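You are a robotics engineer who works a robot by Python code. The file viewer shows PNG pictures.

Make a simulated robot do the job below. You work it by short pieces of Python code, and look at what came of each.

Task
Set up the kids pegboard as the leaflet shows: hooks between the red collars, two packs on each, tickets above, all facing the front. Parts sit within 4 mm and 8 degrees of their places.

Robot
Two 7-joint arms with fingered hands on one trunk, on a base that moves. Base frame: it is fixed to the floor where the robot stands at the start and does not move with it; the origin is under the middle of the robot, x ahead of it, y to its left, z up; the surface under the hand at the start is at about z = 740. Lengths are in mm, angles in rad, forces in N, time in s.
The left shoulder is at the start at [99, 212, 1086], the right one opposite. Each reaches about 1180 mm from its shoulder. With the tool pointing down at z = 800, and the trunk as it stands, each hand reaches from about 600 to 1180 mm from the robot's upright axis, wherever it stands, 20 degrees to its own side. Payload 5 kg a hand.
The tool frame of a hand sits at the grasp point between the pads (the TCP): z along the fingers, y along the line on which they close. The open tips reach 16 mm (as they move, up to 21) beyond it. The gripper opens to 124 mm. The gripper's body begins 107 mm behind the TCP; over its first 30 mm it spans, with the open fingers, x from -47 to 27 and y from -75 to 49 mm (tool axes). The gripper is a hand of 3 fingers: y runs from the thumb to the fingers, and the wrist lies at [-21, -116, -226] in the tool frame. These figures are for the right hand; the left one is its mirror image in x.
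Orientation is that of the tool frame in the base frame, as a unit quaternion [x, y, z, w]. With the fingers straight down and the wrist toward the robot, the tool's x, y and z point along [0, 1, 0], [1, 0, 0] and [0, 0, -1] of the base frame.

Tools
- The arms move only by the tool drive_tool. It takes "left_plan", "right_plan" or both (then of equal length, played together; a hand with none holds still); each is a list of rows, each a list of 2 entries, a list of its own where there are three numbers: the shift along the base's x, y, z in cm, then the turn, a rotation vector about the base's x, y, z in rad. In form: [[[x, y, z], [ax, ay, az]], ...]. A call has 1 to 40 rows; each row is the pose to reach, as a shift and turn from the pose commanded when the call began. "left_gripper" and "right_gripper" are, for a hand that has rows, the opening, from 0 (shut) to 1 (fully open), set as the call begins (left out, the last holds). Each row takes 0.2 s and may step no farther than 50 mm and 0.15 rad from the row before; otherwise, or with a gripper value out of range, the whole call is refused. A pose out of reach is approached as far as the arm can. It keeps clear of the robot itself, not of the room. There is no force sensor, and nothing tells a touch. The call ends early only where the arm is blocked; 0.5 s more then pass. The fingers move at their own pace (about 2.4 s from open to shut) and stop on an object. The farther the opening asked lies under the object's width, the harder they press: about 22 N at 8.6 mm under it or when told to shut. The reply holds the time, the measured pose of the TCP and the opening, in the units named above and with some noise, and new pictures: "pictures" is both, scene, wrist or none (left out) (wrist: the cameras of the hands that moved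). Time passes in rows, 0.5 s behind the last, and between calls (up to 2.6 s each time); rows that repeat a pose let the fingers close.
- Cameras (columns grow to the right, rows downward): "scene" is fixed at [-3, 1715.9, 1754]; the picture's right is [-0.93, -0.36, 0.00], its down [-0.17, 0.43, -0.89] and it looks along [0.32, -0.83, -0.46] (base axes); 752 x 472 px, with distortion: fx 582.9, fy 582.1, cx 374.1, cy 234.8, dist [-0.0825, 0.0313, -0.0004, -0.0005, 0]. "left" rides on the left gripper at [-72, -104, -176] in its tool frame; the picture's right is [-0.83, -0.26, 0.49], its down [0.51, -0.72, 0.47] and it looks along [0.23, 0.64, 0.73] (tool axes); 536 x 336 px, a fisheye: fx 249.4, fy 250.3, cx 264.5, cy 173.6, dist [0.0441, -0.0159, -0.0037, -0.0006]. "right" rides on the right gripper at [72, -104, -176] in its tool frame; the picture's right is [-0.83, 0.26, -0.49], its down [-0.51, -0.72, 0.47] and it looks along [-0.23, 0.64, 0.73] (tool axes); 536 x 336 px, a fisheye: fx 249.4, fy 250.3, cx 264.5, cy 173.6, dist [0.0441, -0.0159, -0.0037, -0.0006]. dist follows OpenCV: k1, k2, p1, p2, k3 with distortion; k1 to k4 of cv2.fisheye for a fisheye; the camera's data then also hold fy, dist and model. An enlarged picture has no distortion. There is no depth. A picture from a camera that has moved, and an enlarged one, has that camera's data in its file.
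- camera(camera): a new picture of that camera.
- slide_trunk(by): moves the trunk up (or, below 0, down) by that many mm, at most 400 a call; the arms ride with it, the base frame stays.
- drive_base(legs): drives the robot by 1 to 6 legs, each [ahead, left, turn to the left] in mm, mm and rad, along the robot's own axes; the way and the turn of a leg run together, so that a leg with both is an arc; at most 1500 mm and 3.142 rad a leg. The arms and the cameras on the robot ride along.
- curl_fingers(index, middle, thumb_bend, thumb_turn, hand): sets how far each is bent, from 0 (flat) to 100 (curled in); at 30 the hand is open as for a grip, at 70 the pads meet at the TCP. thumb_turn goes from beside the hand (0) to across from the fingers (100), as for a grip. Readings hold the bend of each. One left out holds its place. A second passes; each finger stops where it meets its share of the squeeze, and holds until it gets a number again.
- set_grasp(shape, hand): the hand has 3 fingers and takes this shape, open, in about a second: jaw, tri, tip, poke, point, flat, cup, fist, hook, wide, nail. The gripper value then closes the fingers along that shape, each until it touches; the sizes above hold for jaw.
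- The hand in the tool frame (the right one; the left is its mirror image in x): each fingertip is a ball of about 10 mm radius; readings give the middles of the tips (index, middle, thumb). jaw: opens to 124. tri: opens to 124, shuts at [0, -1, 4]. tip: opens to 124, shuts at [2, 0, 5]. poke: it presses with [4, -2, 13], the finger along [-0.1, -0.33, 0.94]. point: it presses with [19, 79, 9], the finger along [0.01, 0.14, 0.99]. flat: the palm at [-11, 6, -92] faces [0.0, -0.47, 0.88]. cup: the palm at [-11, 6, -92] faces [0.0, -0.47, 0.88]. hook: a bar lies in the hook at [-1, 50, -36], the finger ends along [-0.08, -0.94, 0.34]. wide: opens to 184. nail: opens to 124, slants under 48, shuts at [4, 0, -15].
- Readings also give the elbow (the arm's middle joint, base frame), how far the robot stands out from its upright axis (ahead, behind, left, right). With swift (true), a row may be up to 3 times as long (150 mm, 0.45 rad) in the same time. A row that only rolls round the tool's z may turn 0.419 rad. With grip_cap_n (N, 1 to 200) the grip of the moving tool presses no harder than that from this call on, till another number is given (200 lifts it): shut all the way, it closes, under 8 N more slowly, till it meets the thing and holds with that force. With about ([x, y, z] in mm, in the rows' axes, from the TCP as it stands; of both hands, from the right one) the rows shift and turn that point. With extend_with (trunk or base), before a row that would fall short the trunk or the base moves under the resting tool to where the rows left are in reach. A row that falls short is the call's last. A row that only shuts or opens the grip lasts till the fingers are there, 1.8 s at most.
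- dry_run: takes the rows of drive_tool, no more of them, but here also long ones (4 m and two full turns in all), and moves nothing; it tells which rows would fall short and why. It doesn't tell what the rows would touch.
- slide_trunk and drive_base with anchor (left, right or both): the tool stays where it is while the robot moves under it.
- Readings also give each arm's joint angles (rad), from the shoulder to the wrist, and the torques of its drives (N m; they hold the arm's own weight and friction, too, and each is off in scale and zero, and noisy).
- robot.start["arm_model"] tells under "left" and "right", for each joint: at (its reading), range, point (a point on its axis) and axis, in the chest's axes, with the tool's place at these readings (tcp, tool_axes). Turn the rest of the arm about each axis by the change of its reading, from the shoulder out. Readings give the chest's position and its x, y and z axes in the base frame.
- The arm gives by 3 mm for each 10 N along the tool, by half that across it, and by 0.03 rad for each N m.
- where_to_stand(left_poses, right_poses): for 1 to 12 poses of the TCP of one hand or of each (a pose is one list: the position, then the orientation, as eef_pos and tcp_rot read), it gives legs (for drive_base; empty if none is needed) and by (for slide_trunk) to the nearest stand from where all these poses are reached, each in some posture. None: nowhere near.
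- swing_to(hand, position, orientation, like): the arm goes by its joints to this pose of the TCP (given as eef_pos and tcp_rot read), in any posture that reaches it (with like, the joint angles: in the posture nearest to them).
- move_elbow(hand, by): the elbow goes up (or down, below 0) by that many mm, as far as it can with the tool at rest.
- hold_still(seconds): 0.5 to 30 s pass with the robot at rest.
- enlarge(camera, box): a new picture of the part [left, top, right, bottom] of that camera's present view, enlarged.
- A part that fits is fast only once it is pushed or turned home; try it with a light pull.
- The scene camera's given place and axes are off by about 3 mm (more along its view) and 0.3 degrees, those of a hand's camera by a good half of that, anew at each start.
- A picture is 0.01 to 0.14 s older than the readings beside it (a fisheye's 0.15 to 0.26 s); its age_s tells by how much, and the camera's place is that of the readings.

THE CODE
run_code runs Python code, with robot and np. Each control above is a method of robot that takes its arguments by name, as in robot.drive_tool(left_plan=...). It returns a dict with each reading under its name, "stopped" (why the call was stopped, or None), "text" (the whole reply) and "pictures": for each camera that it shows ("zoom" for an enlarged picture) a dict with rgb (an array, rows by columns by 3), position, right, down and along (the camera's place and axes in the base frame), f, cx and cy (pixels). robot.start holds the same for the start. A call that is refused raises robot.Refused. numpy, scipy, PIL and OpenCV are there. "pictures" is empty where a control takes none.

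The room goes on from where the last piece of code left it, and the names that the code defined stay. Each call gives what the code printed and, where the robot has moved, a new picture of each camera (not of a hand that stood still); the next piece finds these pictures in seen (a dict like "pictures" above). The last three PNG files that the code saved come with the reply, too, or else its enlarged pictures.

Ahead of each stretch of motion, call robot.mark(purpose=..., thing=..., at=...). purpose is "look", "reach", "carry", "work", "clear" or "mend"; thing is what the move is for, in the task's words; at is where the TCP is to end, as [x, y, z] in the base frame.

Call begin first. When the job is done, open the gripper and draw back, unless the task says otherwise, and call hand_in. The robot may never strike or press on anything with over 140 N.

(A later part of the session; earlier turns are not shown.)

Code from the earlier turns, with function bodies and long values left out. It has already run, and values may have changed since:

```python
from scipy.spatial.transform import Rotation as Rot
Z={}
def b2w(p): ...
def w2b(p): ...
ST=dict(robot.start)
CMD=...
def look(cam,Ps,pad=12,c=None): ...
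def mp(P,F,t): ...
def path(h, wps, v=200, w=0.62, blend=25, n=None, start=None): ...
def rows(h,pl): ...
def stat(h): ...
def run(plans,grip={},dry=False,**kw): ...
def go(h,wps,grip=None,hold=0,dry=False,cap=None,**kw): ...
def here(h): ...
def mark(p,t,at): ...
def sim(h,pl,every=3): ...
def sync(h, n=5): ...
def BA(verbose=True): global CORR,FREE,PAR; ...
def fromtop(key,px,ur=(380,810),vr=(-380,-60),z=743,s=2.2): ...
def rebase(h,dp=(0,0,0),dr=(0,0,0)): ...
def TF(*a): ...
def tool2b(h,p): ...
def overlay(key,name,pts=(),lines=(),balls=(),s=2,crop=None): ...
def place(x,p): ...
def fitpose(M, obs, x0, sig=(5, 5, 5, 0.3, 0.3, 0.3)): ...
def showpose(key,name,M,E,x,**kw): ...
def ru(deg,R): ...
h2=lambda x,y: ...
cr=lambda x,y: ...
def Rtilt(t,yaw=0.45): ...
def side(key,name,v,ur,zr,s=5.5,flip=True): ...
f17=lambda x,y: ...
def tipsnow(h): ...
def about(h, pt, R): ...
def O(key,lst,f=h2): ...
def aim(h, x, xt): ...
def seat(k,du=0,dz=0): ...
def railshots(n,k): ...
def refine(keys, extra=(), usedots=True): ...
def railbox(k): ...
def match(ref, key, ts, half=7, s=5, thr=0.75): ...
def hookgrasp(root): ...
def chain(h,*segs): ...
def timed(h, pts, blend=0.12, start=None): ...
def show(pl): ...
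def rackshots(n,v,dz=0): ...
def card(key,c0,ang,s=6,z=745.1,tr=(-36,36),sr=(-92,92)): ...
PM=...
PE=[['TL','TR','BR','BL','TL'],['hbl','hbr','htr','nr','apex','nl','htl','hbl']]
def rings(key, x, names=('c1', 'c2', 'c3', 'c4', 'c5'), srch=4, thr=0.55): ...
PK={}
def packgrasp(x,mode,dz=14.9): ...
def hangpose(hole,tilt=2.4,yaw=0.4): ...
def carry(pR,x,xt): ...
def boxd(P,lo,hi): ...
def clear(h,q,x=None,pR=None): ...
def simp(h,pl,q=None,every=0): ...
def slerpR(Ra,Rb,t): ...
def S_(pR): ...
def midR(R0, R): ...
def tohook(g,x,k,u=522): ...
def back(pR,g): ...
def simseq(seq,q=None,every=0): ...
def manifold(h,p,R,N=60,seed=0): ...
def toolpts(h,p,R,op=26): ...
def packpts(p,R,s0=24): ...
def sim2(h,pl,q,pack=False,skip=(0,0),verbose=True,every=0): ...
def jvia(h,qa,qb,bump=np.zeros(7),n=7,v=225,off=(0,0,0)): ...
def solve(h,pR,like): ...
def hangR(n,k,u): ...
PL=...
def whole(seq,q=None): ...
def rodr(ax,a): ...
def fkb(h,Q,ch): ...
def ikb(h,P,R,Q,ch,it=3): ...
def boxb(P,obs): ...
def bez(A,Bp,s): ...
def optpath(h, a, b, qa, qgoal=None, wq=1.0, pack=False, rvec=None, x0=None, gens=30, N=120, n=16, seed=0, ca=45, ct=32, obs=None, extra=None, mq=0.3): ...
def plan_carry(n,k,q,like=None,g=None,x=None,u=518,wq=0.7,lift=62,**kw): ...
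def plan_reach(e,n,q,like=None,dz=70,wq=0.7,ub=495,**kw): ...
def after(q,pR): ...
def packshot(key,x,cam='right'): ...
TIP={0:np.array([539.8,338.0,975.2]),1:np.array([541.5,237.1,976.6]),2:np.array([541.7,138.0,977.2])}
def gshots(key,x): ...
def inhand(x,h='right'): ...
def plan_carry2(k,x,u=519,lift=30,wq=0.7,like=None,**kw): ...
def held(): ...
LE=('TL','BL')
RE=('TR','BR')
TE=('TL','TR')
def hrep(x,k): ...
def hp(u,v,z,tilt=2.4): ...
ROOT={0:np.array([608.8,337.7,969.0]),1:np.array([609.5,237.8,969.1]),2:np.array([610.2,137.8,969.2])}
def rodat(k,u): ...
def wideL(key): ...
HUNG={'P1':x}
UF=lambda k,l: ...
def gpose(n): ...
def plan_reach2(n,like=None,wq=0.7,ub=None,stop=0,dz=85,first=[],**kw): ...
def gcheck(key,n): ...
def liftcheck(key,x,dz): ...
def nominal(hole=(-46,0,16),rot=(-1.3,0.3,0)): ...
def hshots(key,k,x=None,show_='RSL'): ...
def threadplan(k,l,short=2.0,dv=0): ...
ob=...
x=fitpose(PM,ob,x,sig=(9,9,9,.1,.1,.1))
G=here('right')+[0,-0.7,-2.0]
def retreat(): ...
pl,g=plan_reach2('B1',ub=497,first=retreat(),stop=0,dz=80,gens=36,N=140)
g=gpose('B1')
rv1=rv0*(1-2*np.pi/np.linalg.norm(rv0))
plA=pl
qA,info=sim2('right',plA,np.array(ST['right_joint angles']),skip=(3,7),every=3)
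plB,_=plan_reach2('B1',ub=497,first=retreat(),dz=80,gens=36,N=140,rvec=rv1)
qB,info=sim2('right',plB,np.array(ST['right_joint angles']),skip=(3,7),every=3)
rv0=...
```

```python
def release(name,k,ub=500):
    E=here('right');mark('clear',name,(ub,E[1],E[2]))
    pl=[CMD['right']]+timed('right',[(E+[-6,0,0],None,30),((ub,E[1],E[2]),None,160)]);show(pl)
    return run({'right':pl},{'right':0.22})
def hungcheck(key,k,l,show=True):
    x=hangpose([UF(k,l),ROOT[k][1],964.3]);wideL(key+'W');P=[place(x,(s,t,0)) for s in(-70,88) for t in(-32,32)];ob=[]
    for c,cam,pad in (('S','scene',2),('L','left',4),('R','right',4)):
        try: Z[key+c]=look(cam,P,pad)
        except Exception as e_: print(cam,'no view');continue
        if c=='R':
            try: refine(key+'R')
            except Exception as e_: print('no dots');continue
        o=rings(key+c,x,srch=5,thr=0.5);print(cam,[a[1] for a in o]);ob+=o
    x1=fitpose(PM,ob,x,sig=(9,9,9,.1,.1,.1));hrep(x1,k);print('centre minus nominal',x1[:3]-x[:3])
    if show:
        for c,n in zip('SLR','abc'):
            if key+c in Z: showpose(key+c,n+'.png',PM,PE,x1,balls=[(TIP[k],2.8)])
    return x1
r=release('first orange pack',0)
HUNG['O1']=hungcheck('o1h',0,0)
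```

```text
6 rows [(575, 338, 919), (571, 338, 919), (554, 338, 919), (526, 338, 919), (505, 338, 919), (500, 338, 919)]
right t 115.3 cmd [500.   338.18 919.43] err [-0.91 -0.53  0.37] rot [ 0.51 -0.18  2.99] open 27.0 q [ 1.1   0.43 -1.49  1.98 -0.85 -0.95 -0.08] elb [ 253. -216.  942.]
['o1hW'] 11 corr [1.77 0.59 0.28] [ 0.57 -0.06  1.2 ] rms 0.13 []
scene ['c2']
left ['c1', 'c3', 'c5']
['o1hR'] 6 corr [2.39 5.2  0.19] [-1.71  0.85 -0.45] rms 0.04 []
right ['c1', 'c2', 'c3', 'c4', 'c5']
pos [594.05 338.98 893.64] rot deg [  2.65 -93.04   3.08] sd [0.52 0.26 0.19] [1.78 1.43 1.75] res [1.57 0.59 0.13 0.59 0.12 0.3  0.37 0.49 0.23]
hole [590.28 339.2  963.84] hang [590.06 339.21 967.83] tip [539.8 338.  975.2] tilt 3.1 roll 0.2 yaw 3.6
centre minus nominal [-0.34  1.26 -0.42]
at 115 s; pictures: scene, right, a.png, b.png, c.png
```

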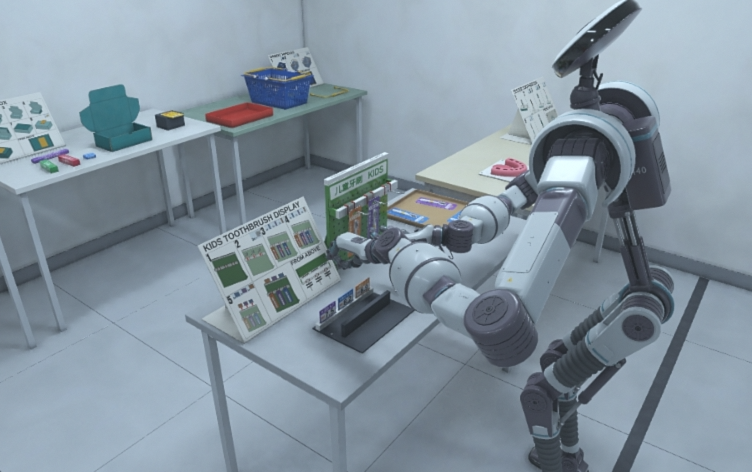

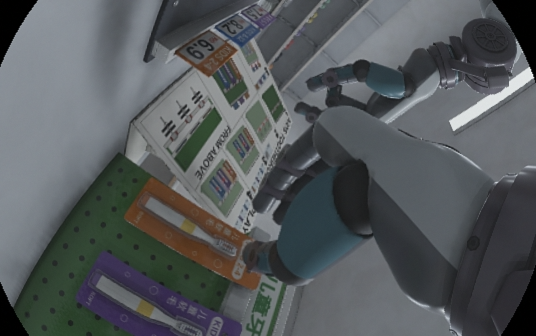

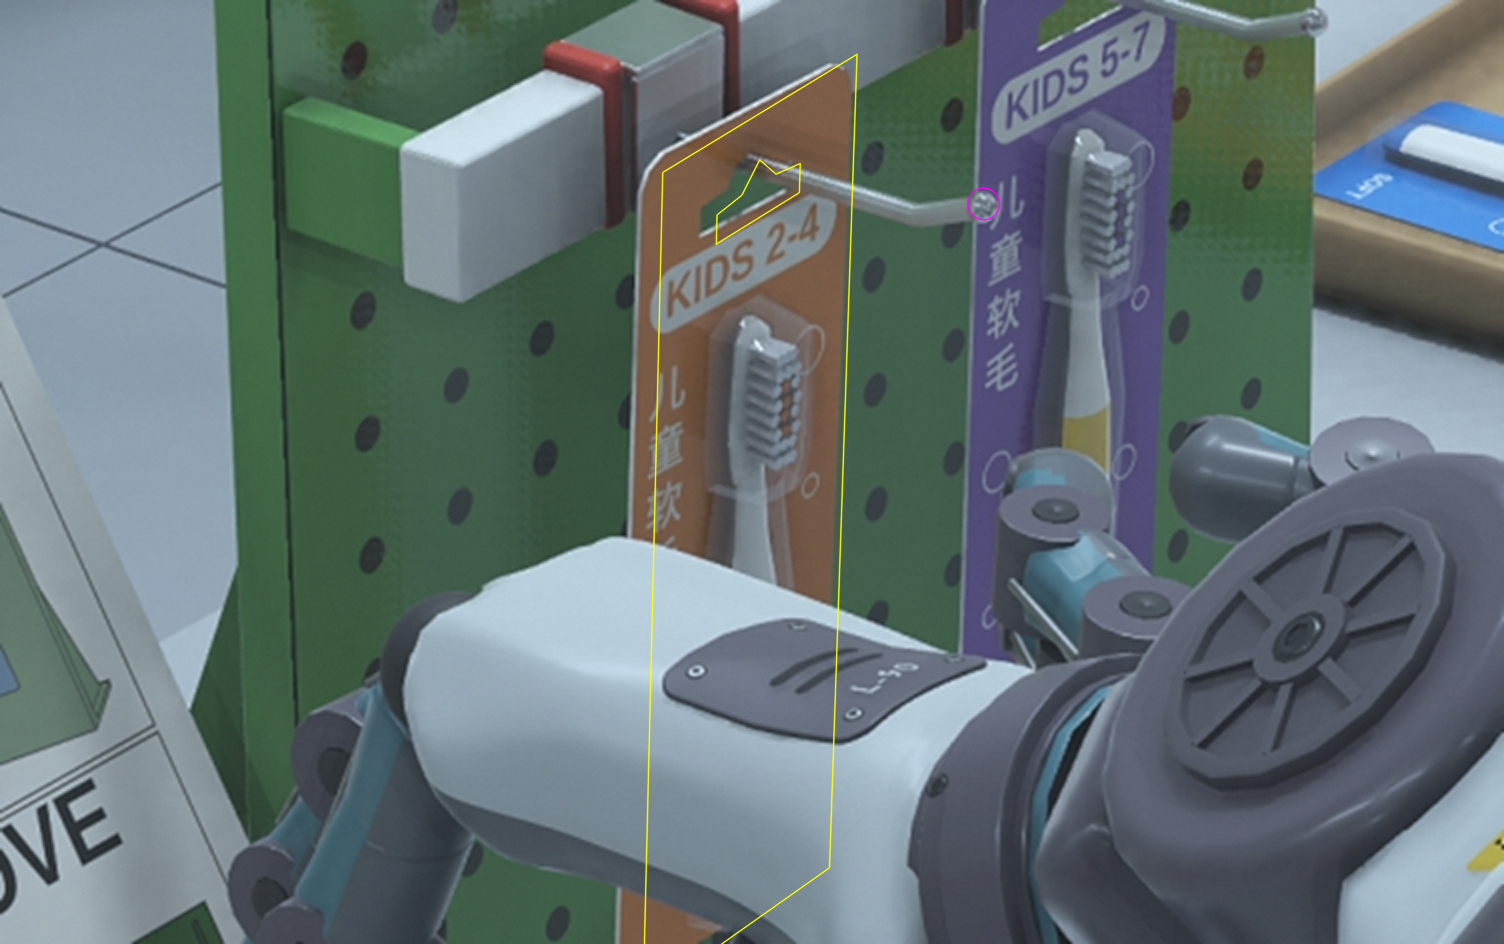

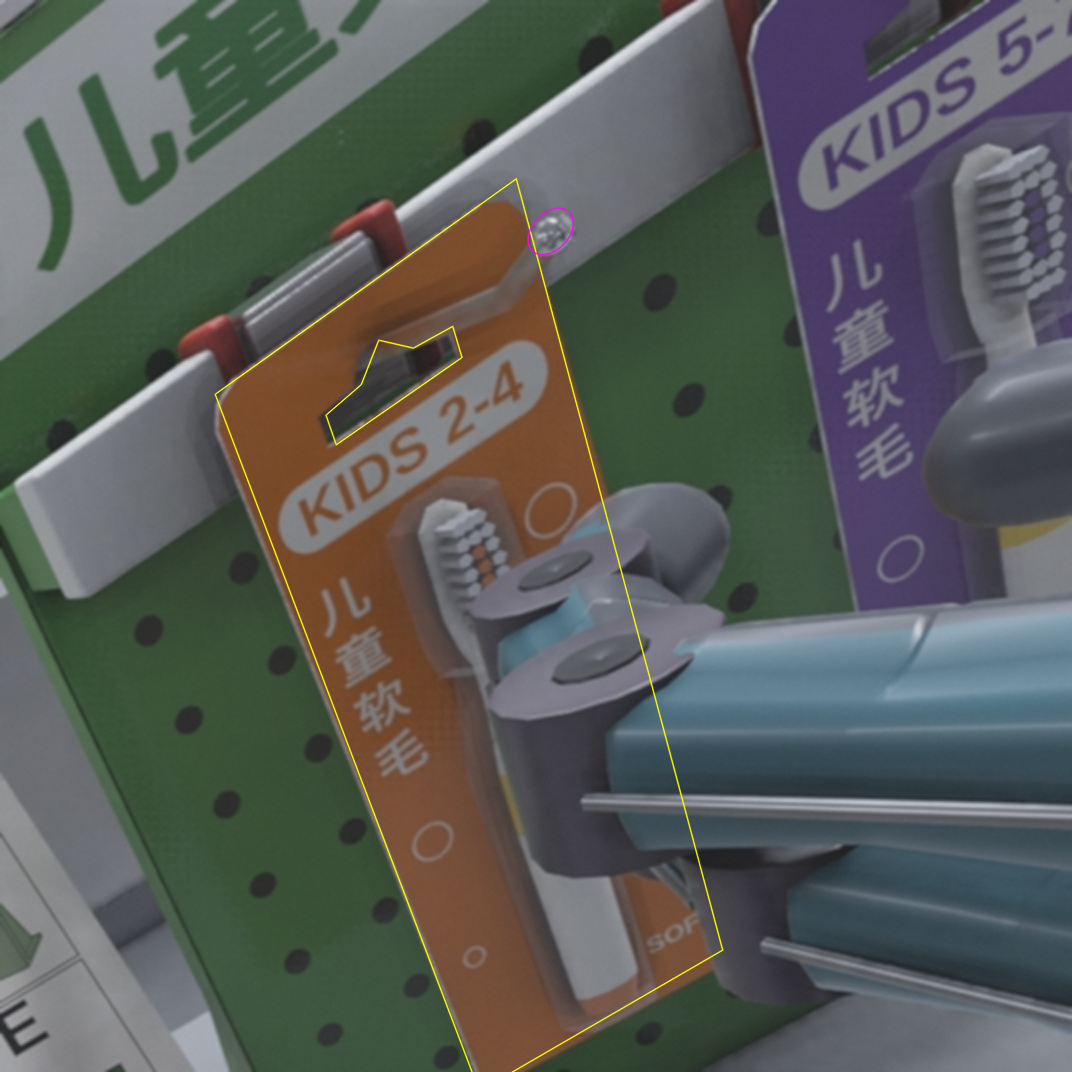

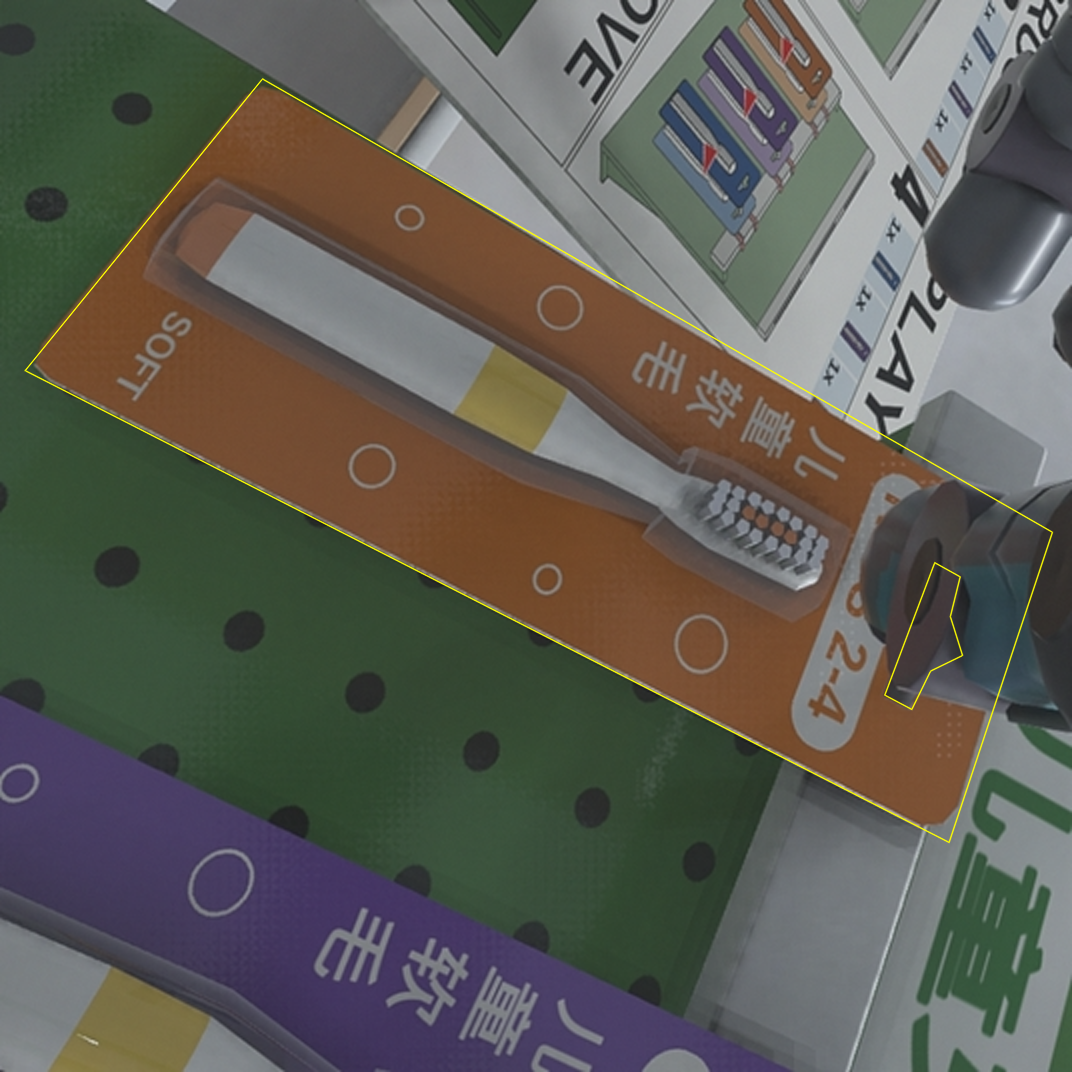

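```python
x=HUNG['O1'];ob=rings('o1hL',x)+rings('o1hR',x)+O('o1hS',[(LE,(643,200)),(LE,(632,530)),(RE,(852,110)),(RE,(834,590)),('hbl',(699,238)),(TE,(690,138)),(TE,(820,72))])
HUNG['O1']=x=fitpose(PM,ob,x,sig=(9,9,9,.1,.1,.1));hrep(x,0)
g=gpose('B1');rv0=Rot.from_matrix(g[1]@CMD['right'][1].T).as_rotvec()
if w2b(rv0)[0]>0: rv0=rv0*(1-2*np.pi/np.linalg.norm(rv0))
PL['B1']=[1.9,0.55,-2.15,1.32,-1.8,1.45,-0.6]
pl,g=plan_reach2('B1',dz=80,gens=30,N=120,rvec=rv0)
r=run({'right':list(pl)},dry=True)
```

```text
pos [594.37 338.94 893.6 ] rot deg [ -0.16 -91.4    0.29] sd [0.39 0.22 0.19] [0.62 0.37 0.63] res [0.54 0.4  0.57 0.24 0.11 0.34 0.22 0.23 0.28 1.93 0.05 2.69 0.65 0.14 0.38]
hole [592.65 339.29 963.88] hang [592.56 339.31 967.88] tip [539.8 338.  975.2] tilt 1.4 roll 0.3 yaw 0.1
  cost 9.8 margin 0.38 arm 40 tool 32 x [-1.02 -1.57 -0.66 -0.31 -0.   -0.17 -0.   -0.15 -0.06  1.06 -0.36 -0.75]
n 31 err 0.0 margin 0.33 dq 0.17 | arm 40 wrist-board r29 | tool 30 fing-packs r5 q [ 1.95  0.52 -2.24  1.32 -1.82  1.43 -0.57] elb [ 394. -251. 1253.]
31 rows [(498, 318, 914), (495, 280, 903), (493, 238, 891), (494, 196, 880), (499, 157, 870), (507, 120, 862), (518, 88, 856), (531, 62, 852), (545, 40, 849), (558, 22, 847), (571, 7, 846), (583, -7, 846), (594, -19, 845), (604, -30, 845), (613, -41, 845), (622, -51, 844), (631, -61, 844), (638, -70, 844), (646, -79, 844), (653, -88, 843), (659, -97, 843), (665, -105, 843), (671, -114, 842), (676, -122, 841), (680, -128, 831), (680, -129, 806), (680, -129, 784), (680, -129, 773), (680, -129, 766), (680, -129, 762), (680, -129, 762)]
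31 rows: every row is in reach
right fingertips at the last pose, as now bent (base frame): [[618.0, -339.0, 757.0], [595.0, -333.0, 757.0], [623.0, -292.0, 759.0]]
at 115 s; pictures: scene
```

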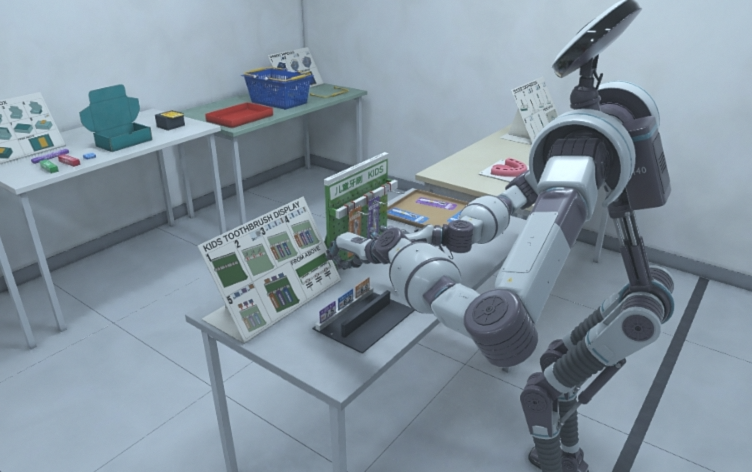

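```python
mark('reach','first blue pack',g[0])
r=run({'right':pl+[pl[-1]]})
x=gcheck('b1b','B1')
```

```text
right t 121.9 cmd [ 680.4  -129.27  761.8 ] err [-0.72 -0.27  0.2 ] rot [1.98 0.29 4.63] open 27.0 q [ 1.91  0.55 -2.16  1.32 -1.88  1.47 -0.59] elb [ 389. -259. 1242.]
[[ 687.22 -151.42  756.85]
 [ 663.54 -152.79  756.96]
 [ 679.   -105.75  759.25]]
pos [ 701.33 -128.44  745.16] rot deg [  0.    -0.   180.53] sd [0.33 1.02 1.82] [0.17 0.17 0.56] res [0.09 0.2  0.2  0.17]
tips on card (s,t,h) [[ 14.32  22.84  11.69]
 [ 38.01  23.99  11.8 ]
 [ 22.11 -22.9   14.09]]
at 122 s; pictures: scene, right, a.png, b.png
```

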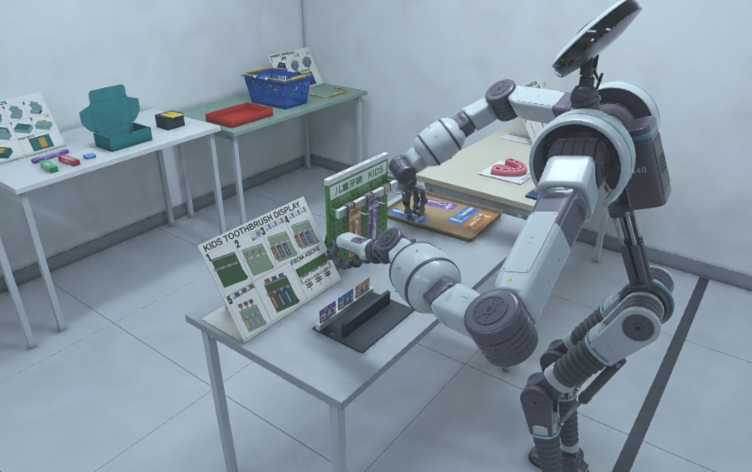

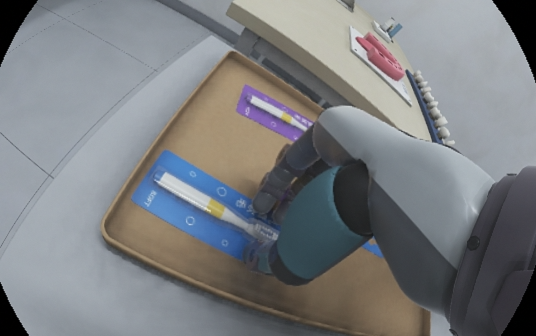

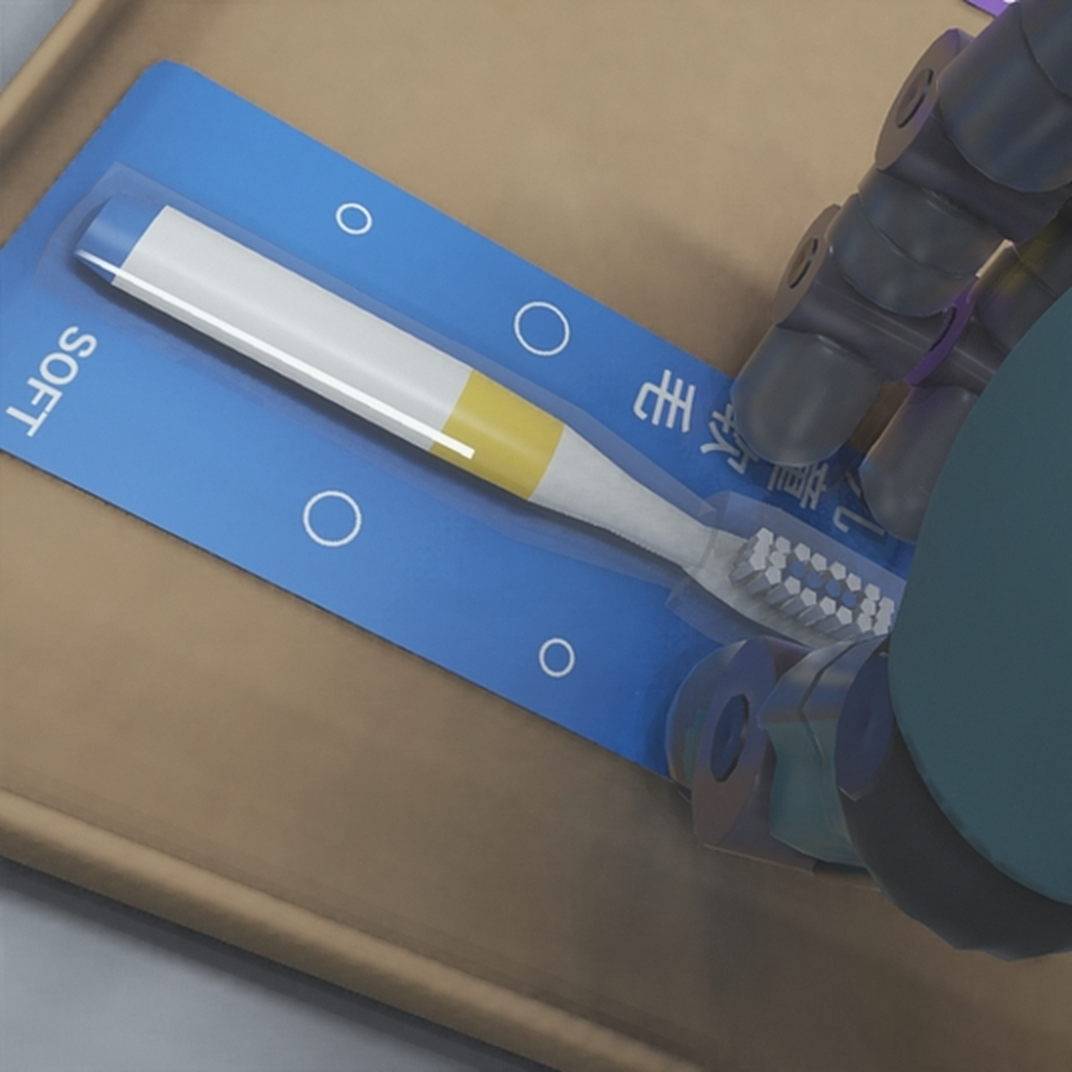

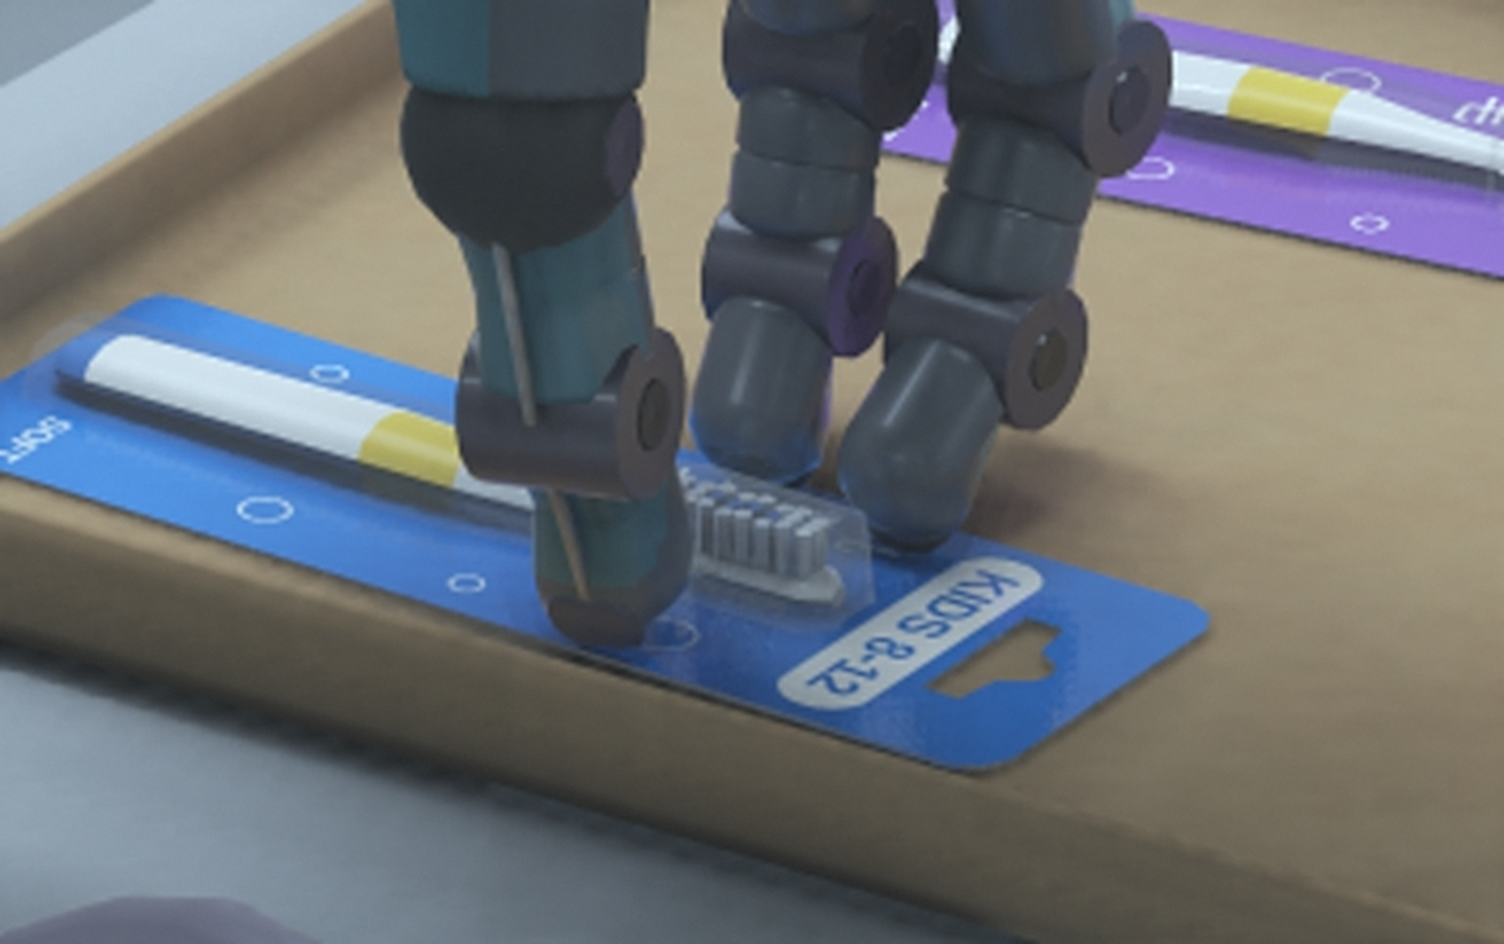

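```python
def closelift(name,at):
    G=here('right');Rg=CMD['right'][1]
    run({'right':[(b2w(G),Rg)]*2},{'right':0},grip_cap_n=12);print(ST['right_fingertips'],ST['right_bend'])
    if not 11<ST['right_opening']<19: print('odd opening');return False
    mark('carry',name,at)
    run({'right':[(b2w(G+[0,0,d]),Rg) for d in (1.5,5,12,21,26)]});print(ST['right_fingertips']);return True
if closelift('first blue pack',(576,138,920)): x=liftcheck('b1d',PK['B1'],26)
```

```text
right t 123.2 cmd [ 680.4  -129.27  761.8 ] err [-0.67 -0.46  0.4 ] rot [1.98 0.29 4.63] open 13.5 q [ 1.91  0.55 -2.16  1.32 -1.87  1.47 -0.59] elb [ 389. -259. 1242.]
[[7.7, 15.9, 5.1], [-15.1, 15.3, 5.1], [-0.2, -18.3, 3.4]] [66.0, 67.0, 65.0, 100.0]
right t 124.6 cmd [ 680.4  -129.27  787.8 ] err [1.48 0.38 1.4 ] rot [ 4.25 -1.39  4.63] open 13.0 q [ 1.95  0.56 -2.15  1.36 -1.87  1.5  -0.59] elb [ 385. -269. 1255.]
[[8.8, 15.0, 4.6], [-15.5, 14.9, 5.6], [1.1, -17.9, 3.0]]
[[ 690.93 -143.74  784.55]
 [ 666.63 -144.02  783.51]
 [ 682.71 -110.97  786.28]]
pos [ 702.48 -129.76  772.42] rot deg [ -0.42   0.32 177.18] sd [0.33 1.   1.76] [2.18 2.1  0.68] res [0.19 0.12 0.21 0.1 ]
pos [ 703.23 -127.57  774.31] rot deg [ -1.06  -0.46 176.17] sd [0.33 0.59 0.57] [1.48 1.99 0.59] res [1.36 0.69 0.89 0.36 0.64 0.99 2.  ]
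in hand: hole [-47.23  -6.91  14.31] rot [0.3  0.69 4.46]
at 125 s; pictures: scene, right, a.png, b.png
```

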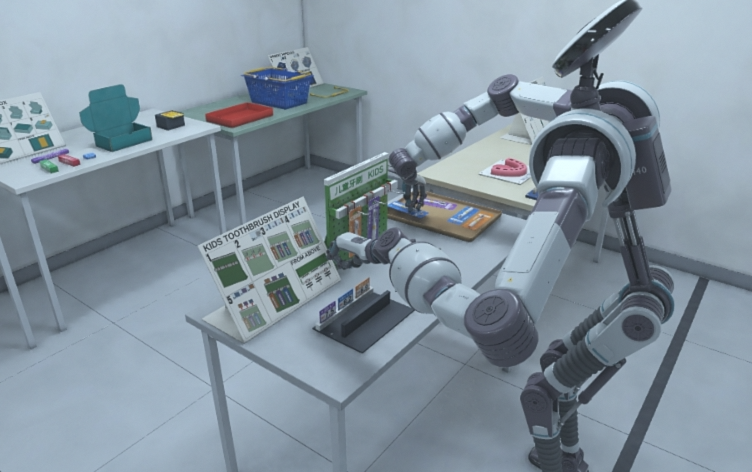

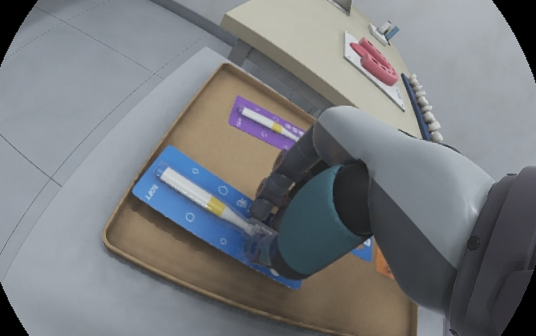

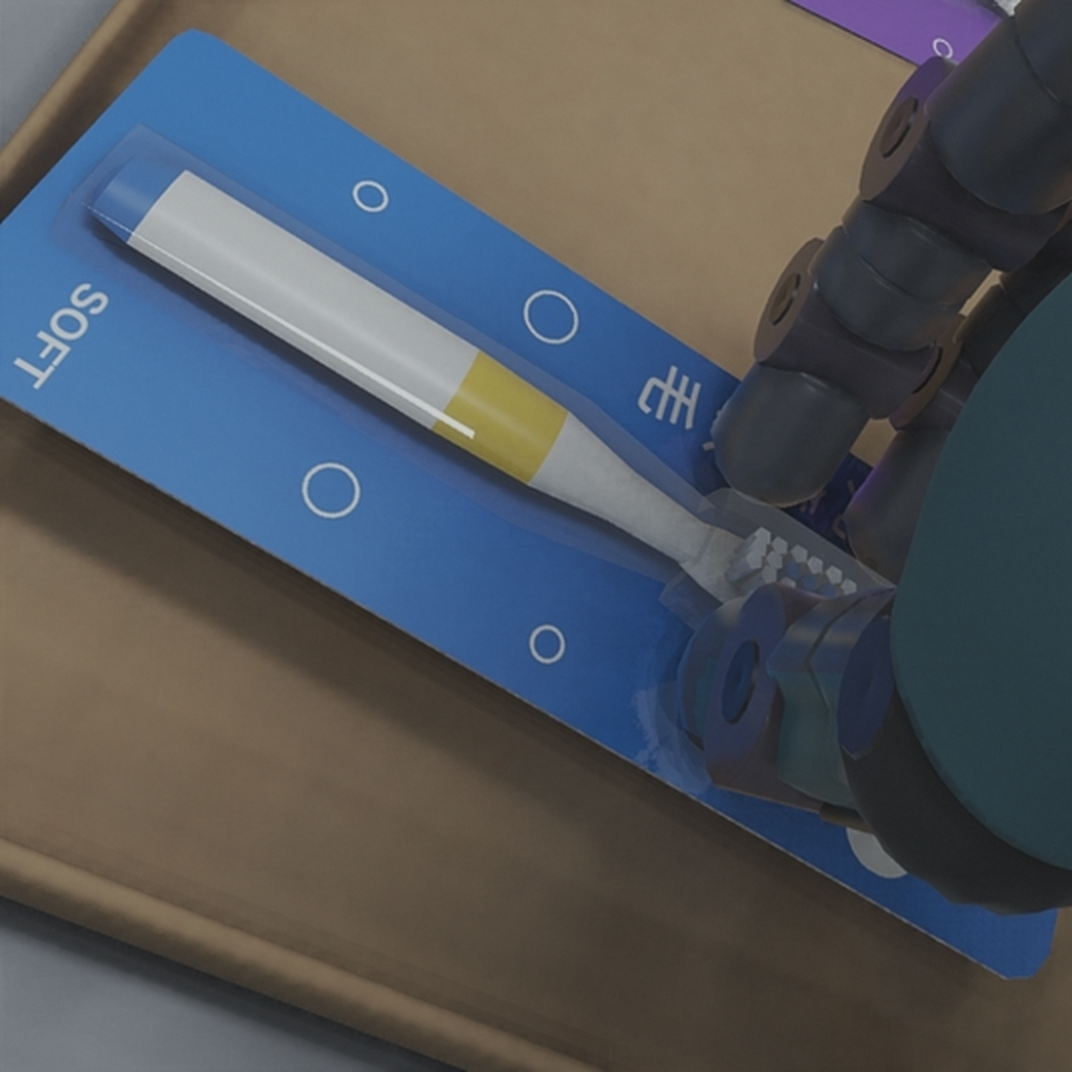

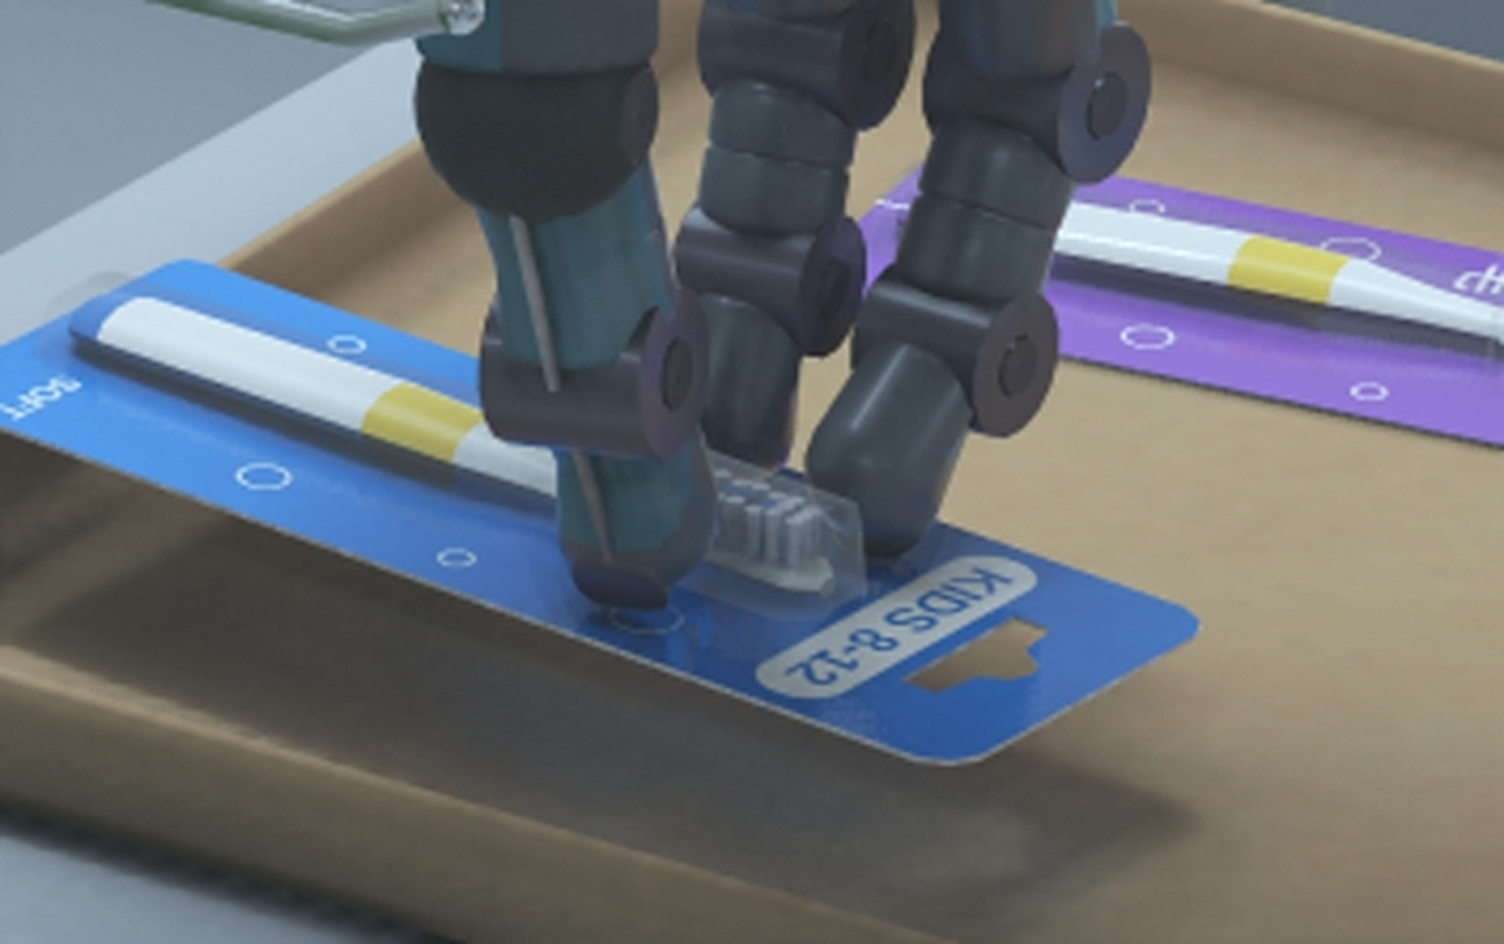

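```python
x=nominal(hole=(-45,-3,17),rot=(-1.3,1.0,2.8))
def carry_rvec(k,x,sign):
    pR=carry((here('right'),CMD['right'][1]),x,hangpose([520,TIP[k][1],TIP[k][2]]));rv0=Rot.from_matrix(pR[1]@CMD['right'][1].T).as_rotvec()
    if w2b(rv0)[0]*sign<0: rv0=rv0*(1-2*np.pi/np.linalg.norm(rv0))
    print(w2b(rv0));return rv0
pl,pR=plan_carry2(2,x,u=521,lift=40,rvec=carry_rvec(2,x,1))
r=run({'right':list(pl)},dry=True)
```

```text
[ 2.28 -0.06 -2.14]
  cost 8.7 margin 0.28 arm 62 tool 32 x [-0.02  0.01  0.04 -0.09 -0.29 -0.18  0.19 -0.11 -0.03 -0.2  -0.08  0.24]
n 29 err 0.0 margin 0.29 dq 0.15 | arm 40 wrist-board r0 | tool 30 pack-packs r21 q [ 1.23  0.87 -1.62  2.19 -0.95 -0.89  0.2 ] elb [ 223. -397. 1057.]
29 rows [(680, -129, 802), (679, -127, 822), (673, -119, 832), (665, -110, 836), (658, -100, 840), (650, -91, 844), (641, -81, 848), (633, -70, 852), (624, -60, 856), (615, -50, 860), (606, -39, 863), (596, -28, 867), (587, -17, 871), (578, -6, 875), (569, 5, 880), (560, 16, 884), (551, 28, 888), (543, 39, 892), (535, 51, 897), (527, 62, 902), (520, 74, 906), (513, 85, 911), (507, 96, 916), (500, 108, 921), (495, 119, 926), (493, 130, 930), (501, 137, 931), (506, 139, 931), (507, 139, 931)]
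29 rows: every row is in reach
right fingertips at the last pose, as now bent (base frame): [[535.0, 4.0, 922.0], [534.0, 5.0, 947.0], [523.0, -27.0, 931.0]]
at 125 s; pictures: scene
```

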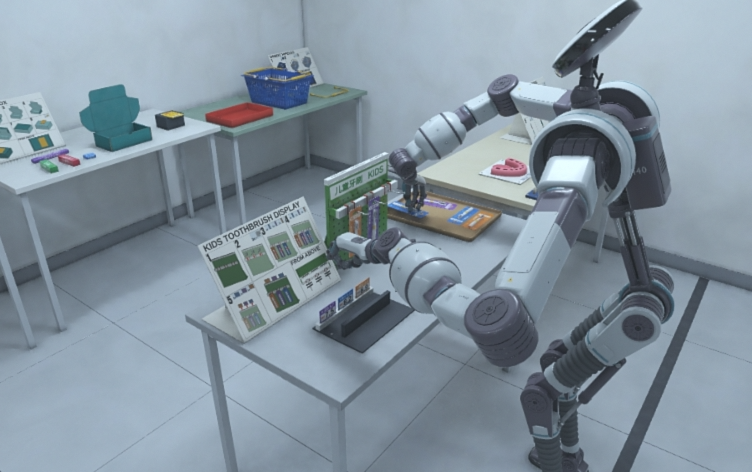

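```python
g0=(here('right'),CMD['right'][1]);x0=x.copy()
r=run({'right':pl+[pl[-1]]});print(ST['right_fingertips'])
def hshots(key,k,x=None,show_='RSL'):
    x=held() if x is None else x;P=[place(x,(s,t,0)) for s in(-60,88) for t in(-32,32)]
    wideL(key+'W')
    Z[key+'R']=look('right',P,4)
    Z[key+'RW']=look('right',[[655,v,z] for v in (max(90,TIP[k][1]-150),min(380,TIP[k][1]+120)) for z in (790,940)],2);refine(key+'RW')
    Z[key+'S']=look('scene',[place(x,(s,t,0)) for s in(20,88) for t in(-32,32)]+[TIP[k],TIP[k]+[70,0,0]],2)
    Z[key+'L']=look('left',[place(x,(s,t,0)) for s in(20,88) for t in(-32,32)]+[TIP[k],TIP[k]+[70,0,0]],5)
    for c,n in zip(show_,'abc'): showpose(key+c,n+'.png',PM,PE,x,balls=[(TIP[k],2.8)])
hshots('b1e',2)
```

```text
right t 130.7 cmd [506.74 139.07 931.17] err [-0.9  -0.52 -0.47] rot [-5.52  4.78  3.94] open 12.9 q [ 1.22  0.88 -1.61  2.2  -0.95 -0.88  0.19] elb [ 220. -399. 1060.]
[[9.1, 14.7, 4.1], [-15.9, 13.4, 5.1], [1.1, -17.9, 3.0]]
['b1eW'] 23 corr [ 0.92  0.7  -0.18] [ 0.72 -0.06  1.85] rms 0.14 []
['b1eRW'] 19 corr [ 0.78  3.12 -0.73] [-2.2   0.11 -0.44] rms 0.07 []
at 131 s; pictures: scene, right, a.png, b.png, c.png
```

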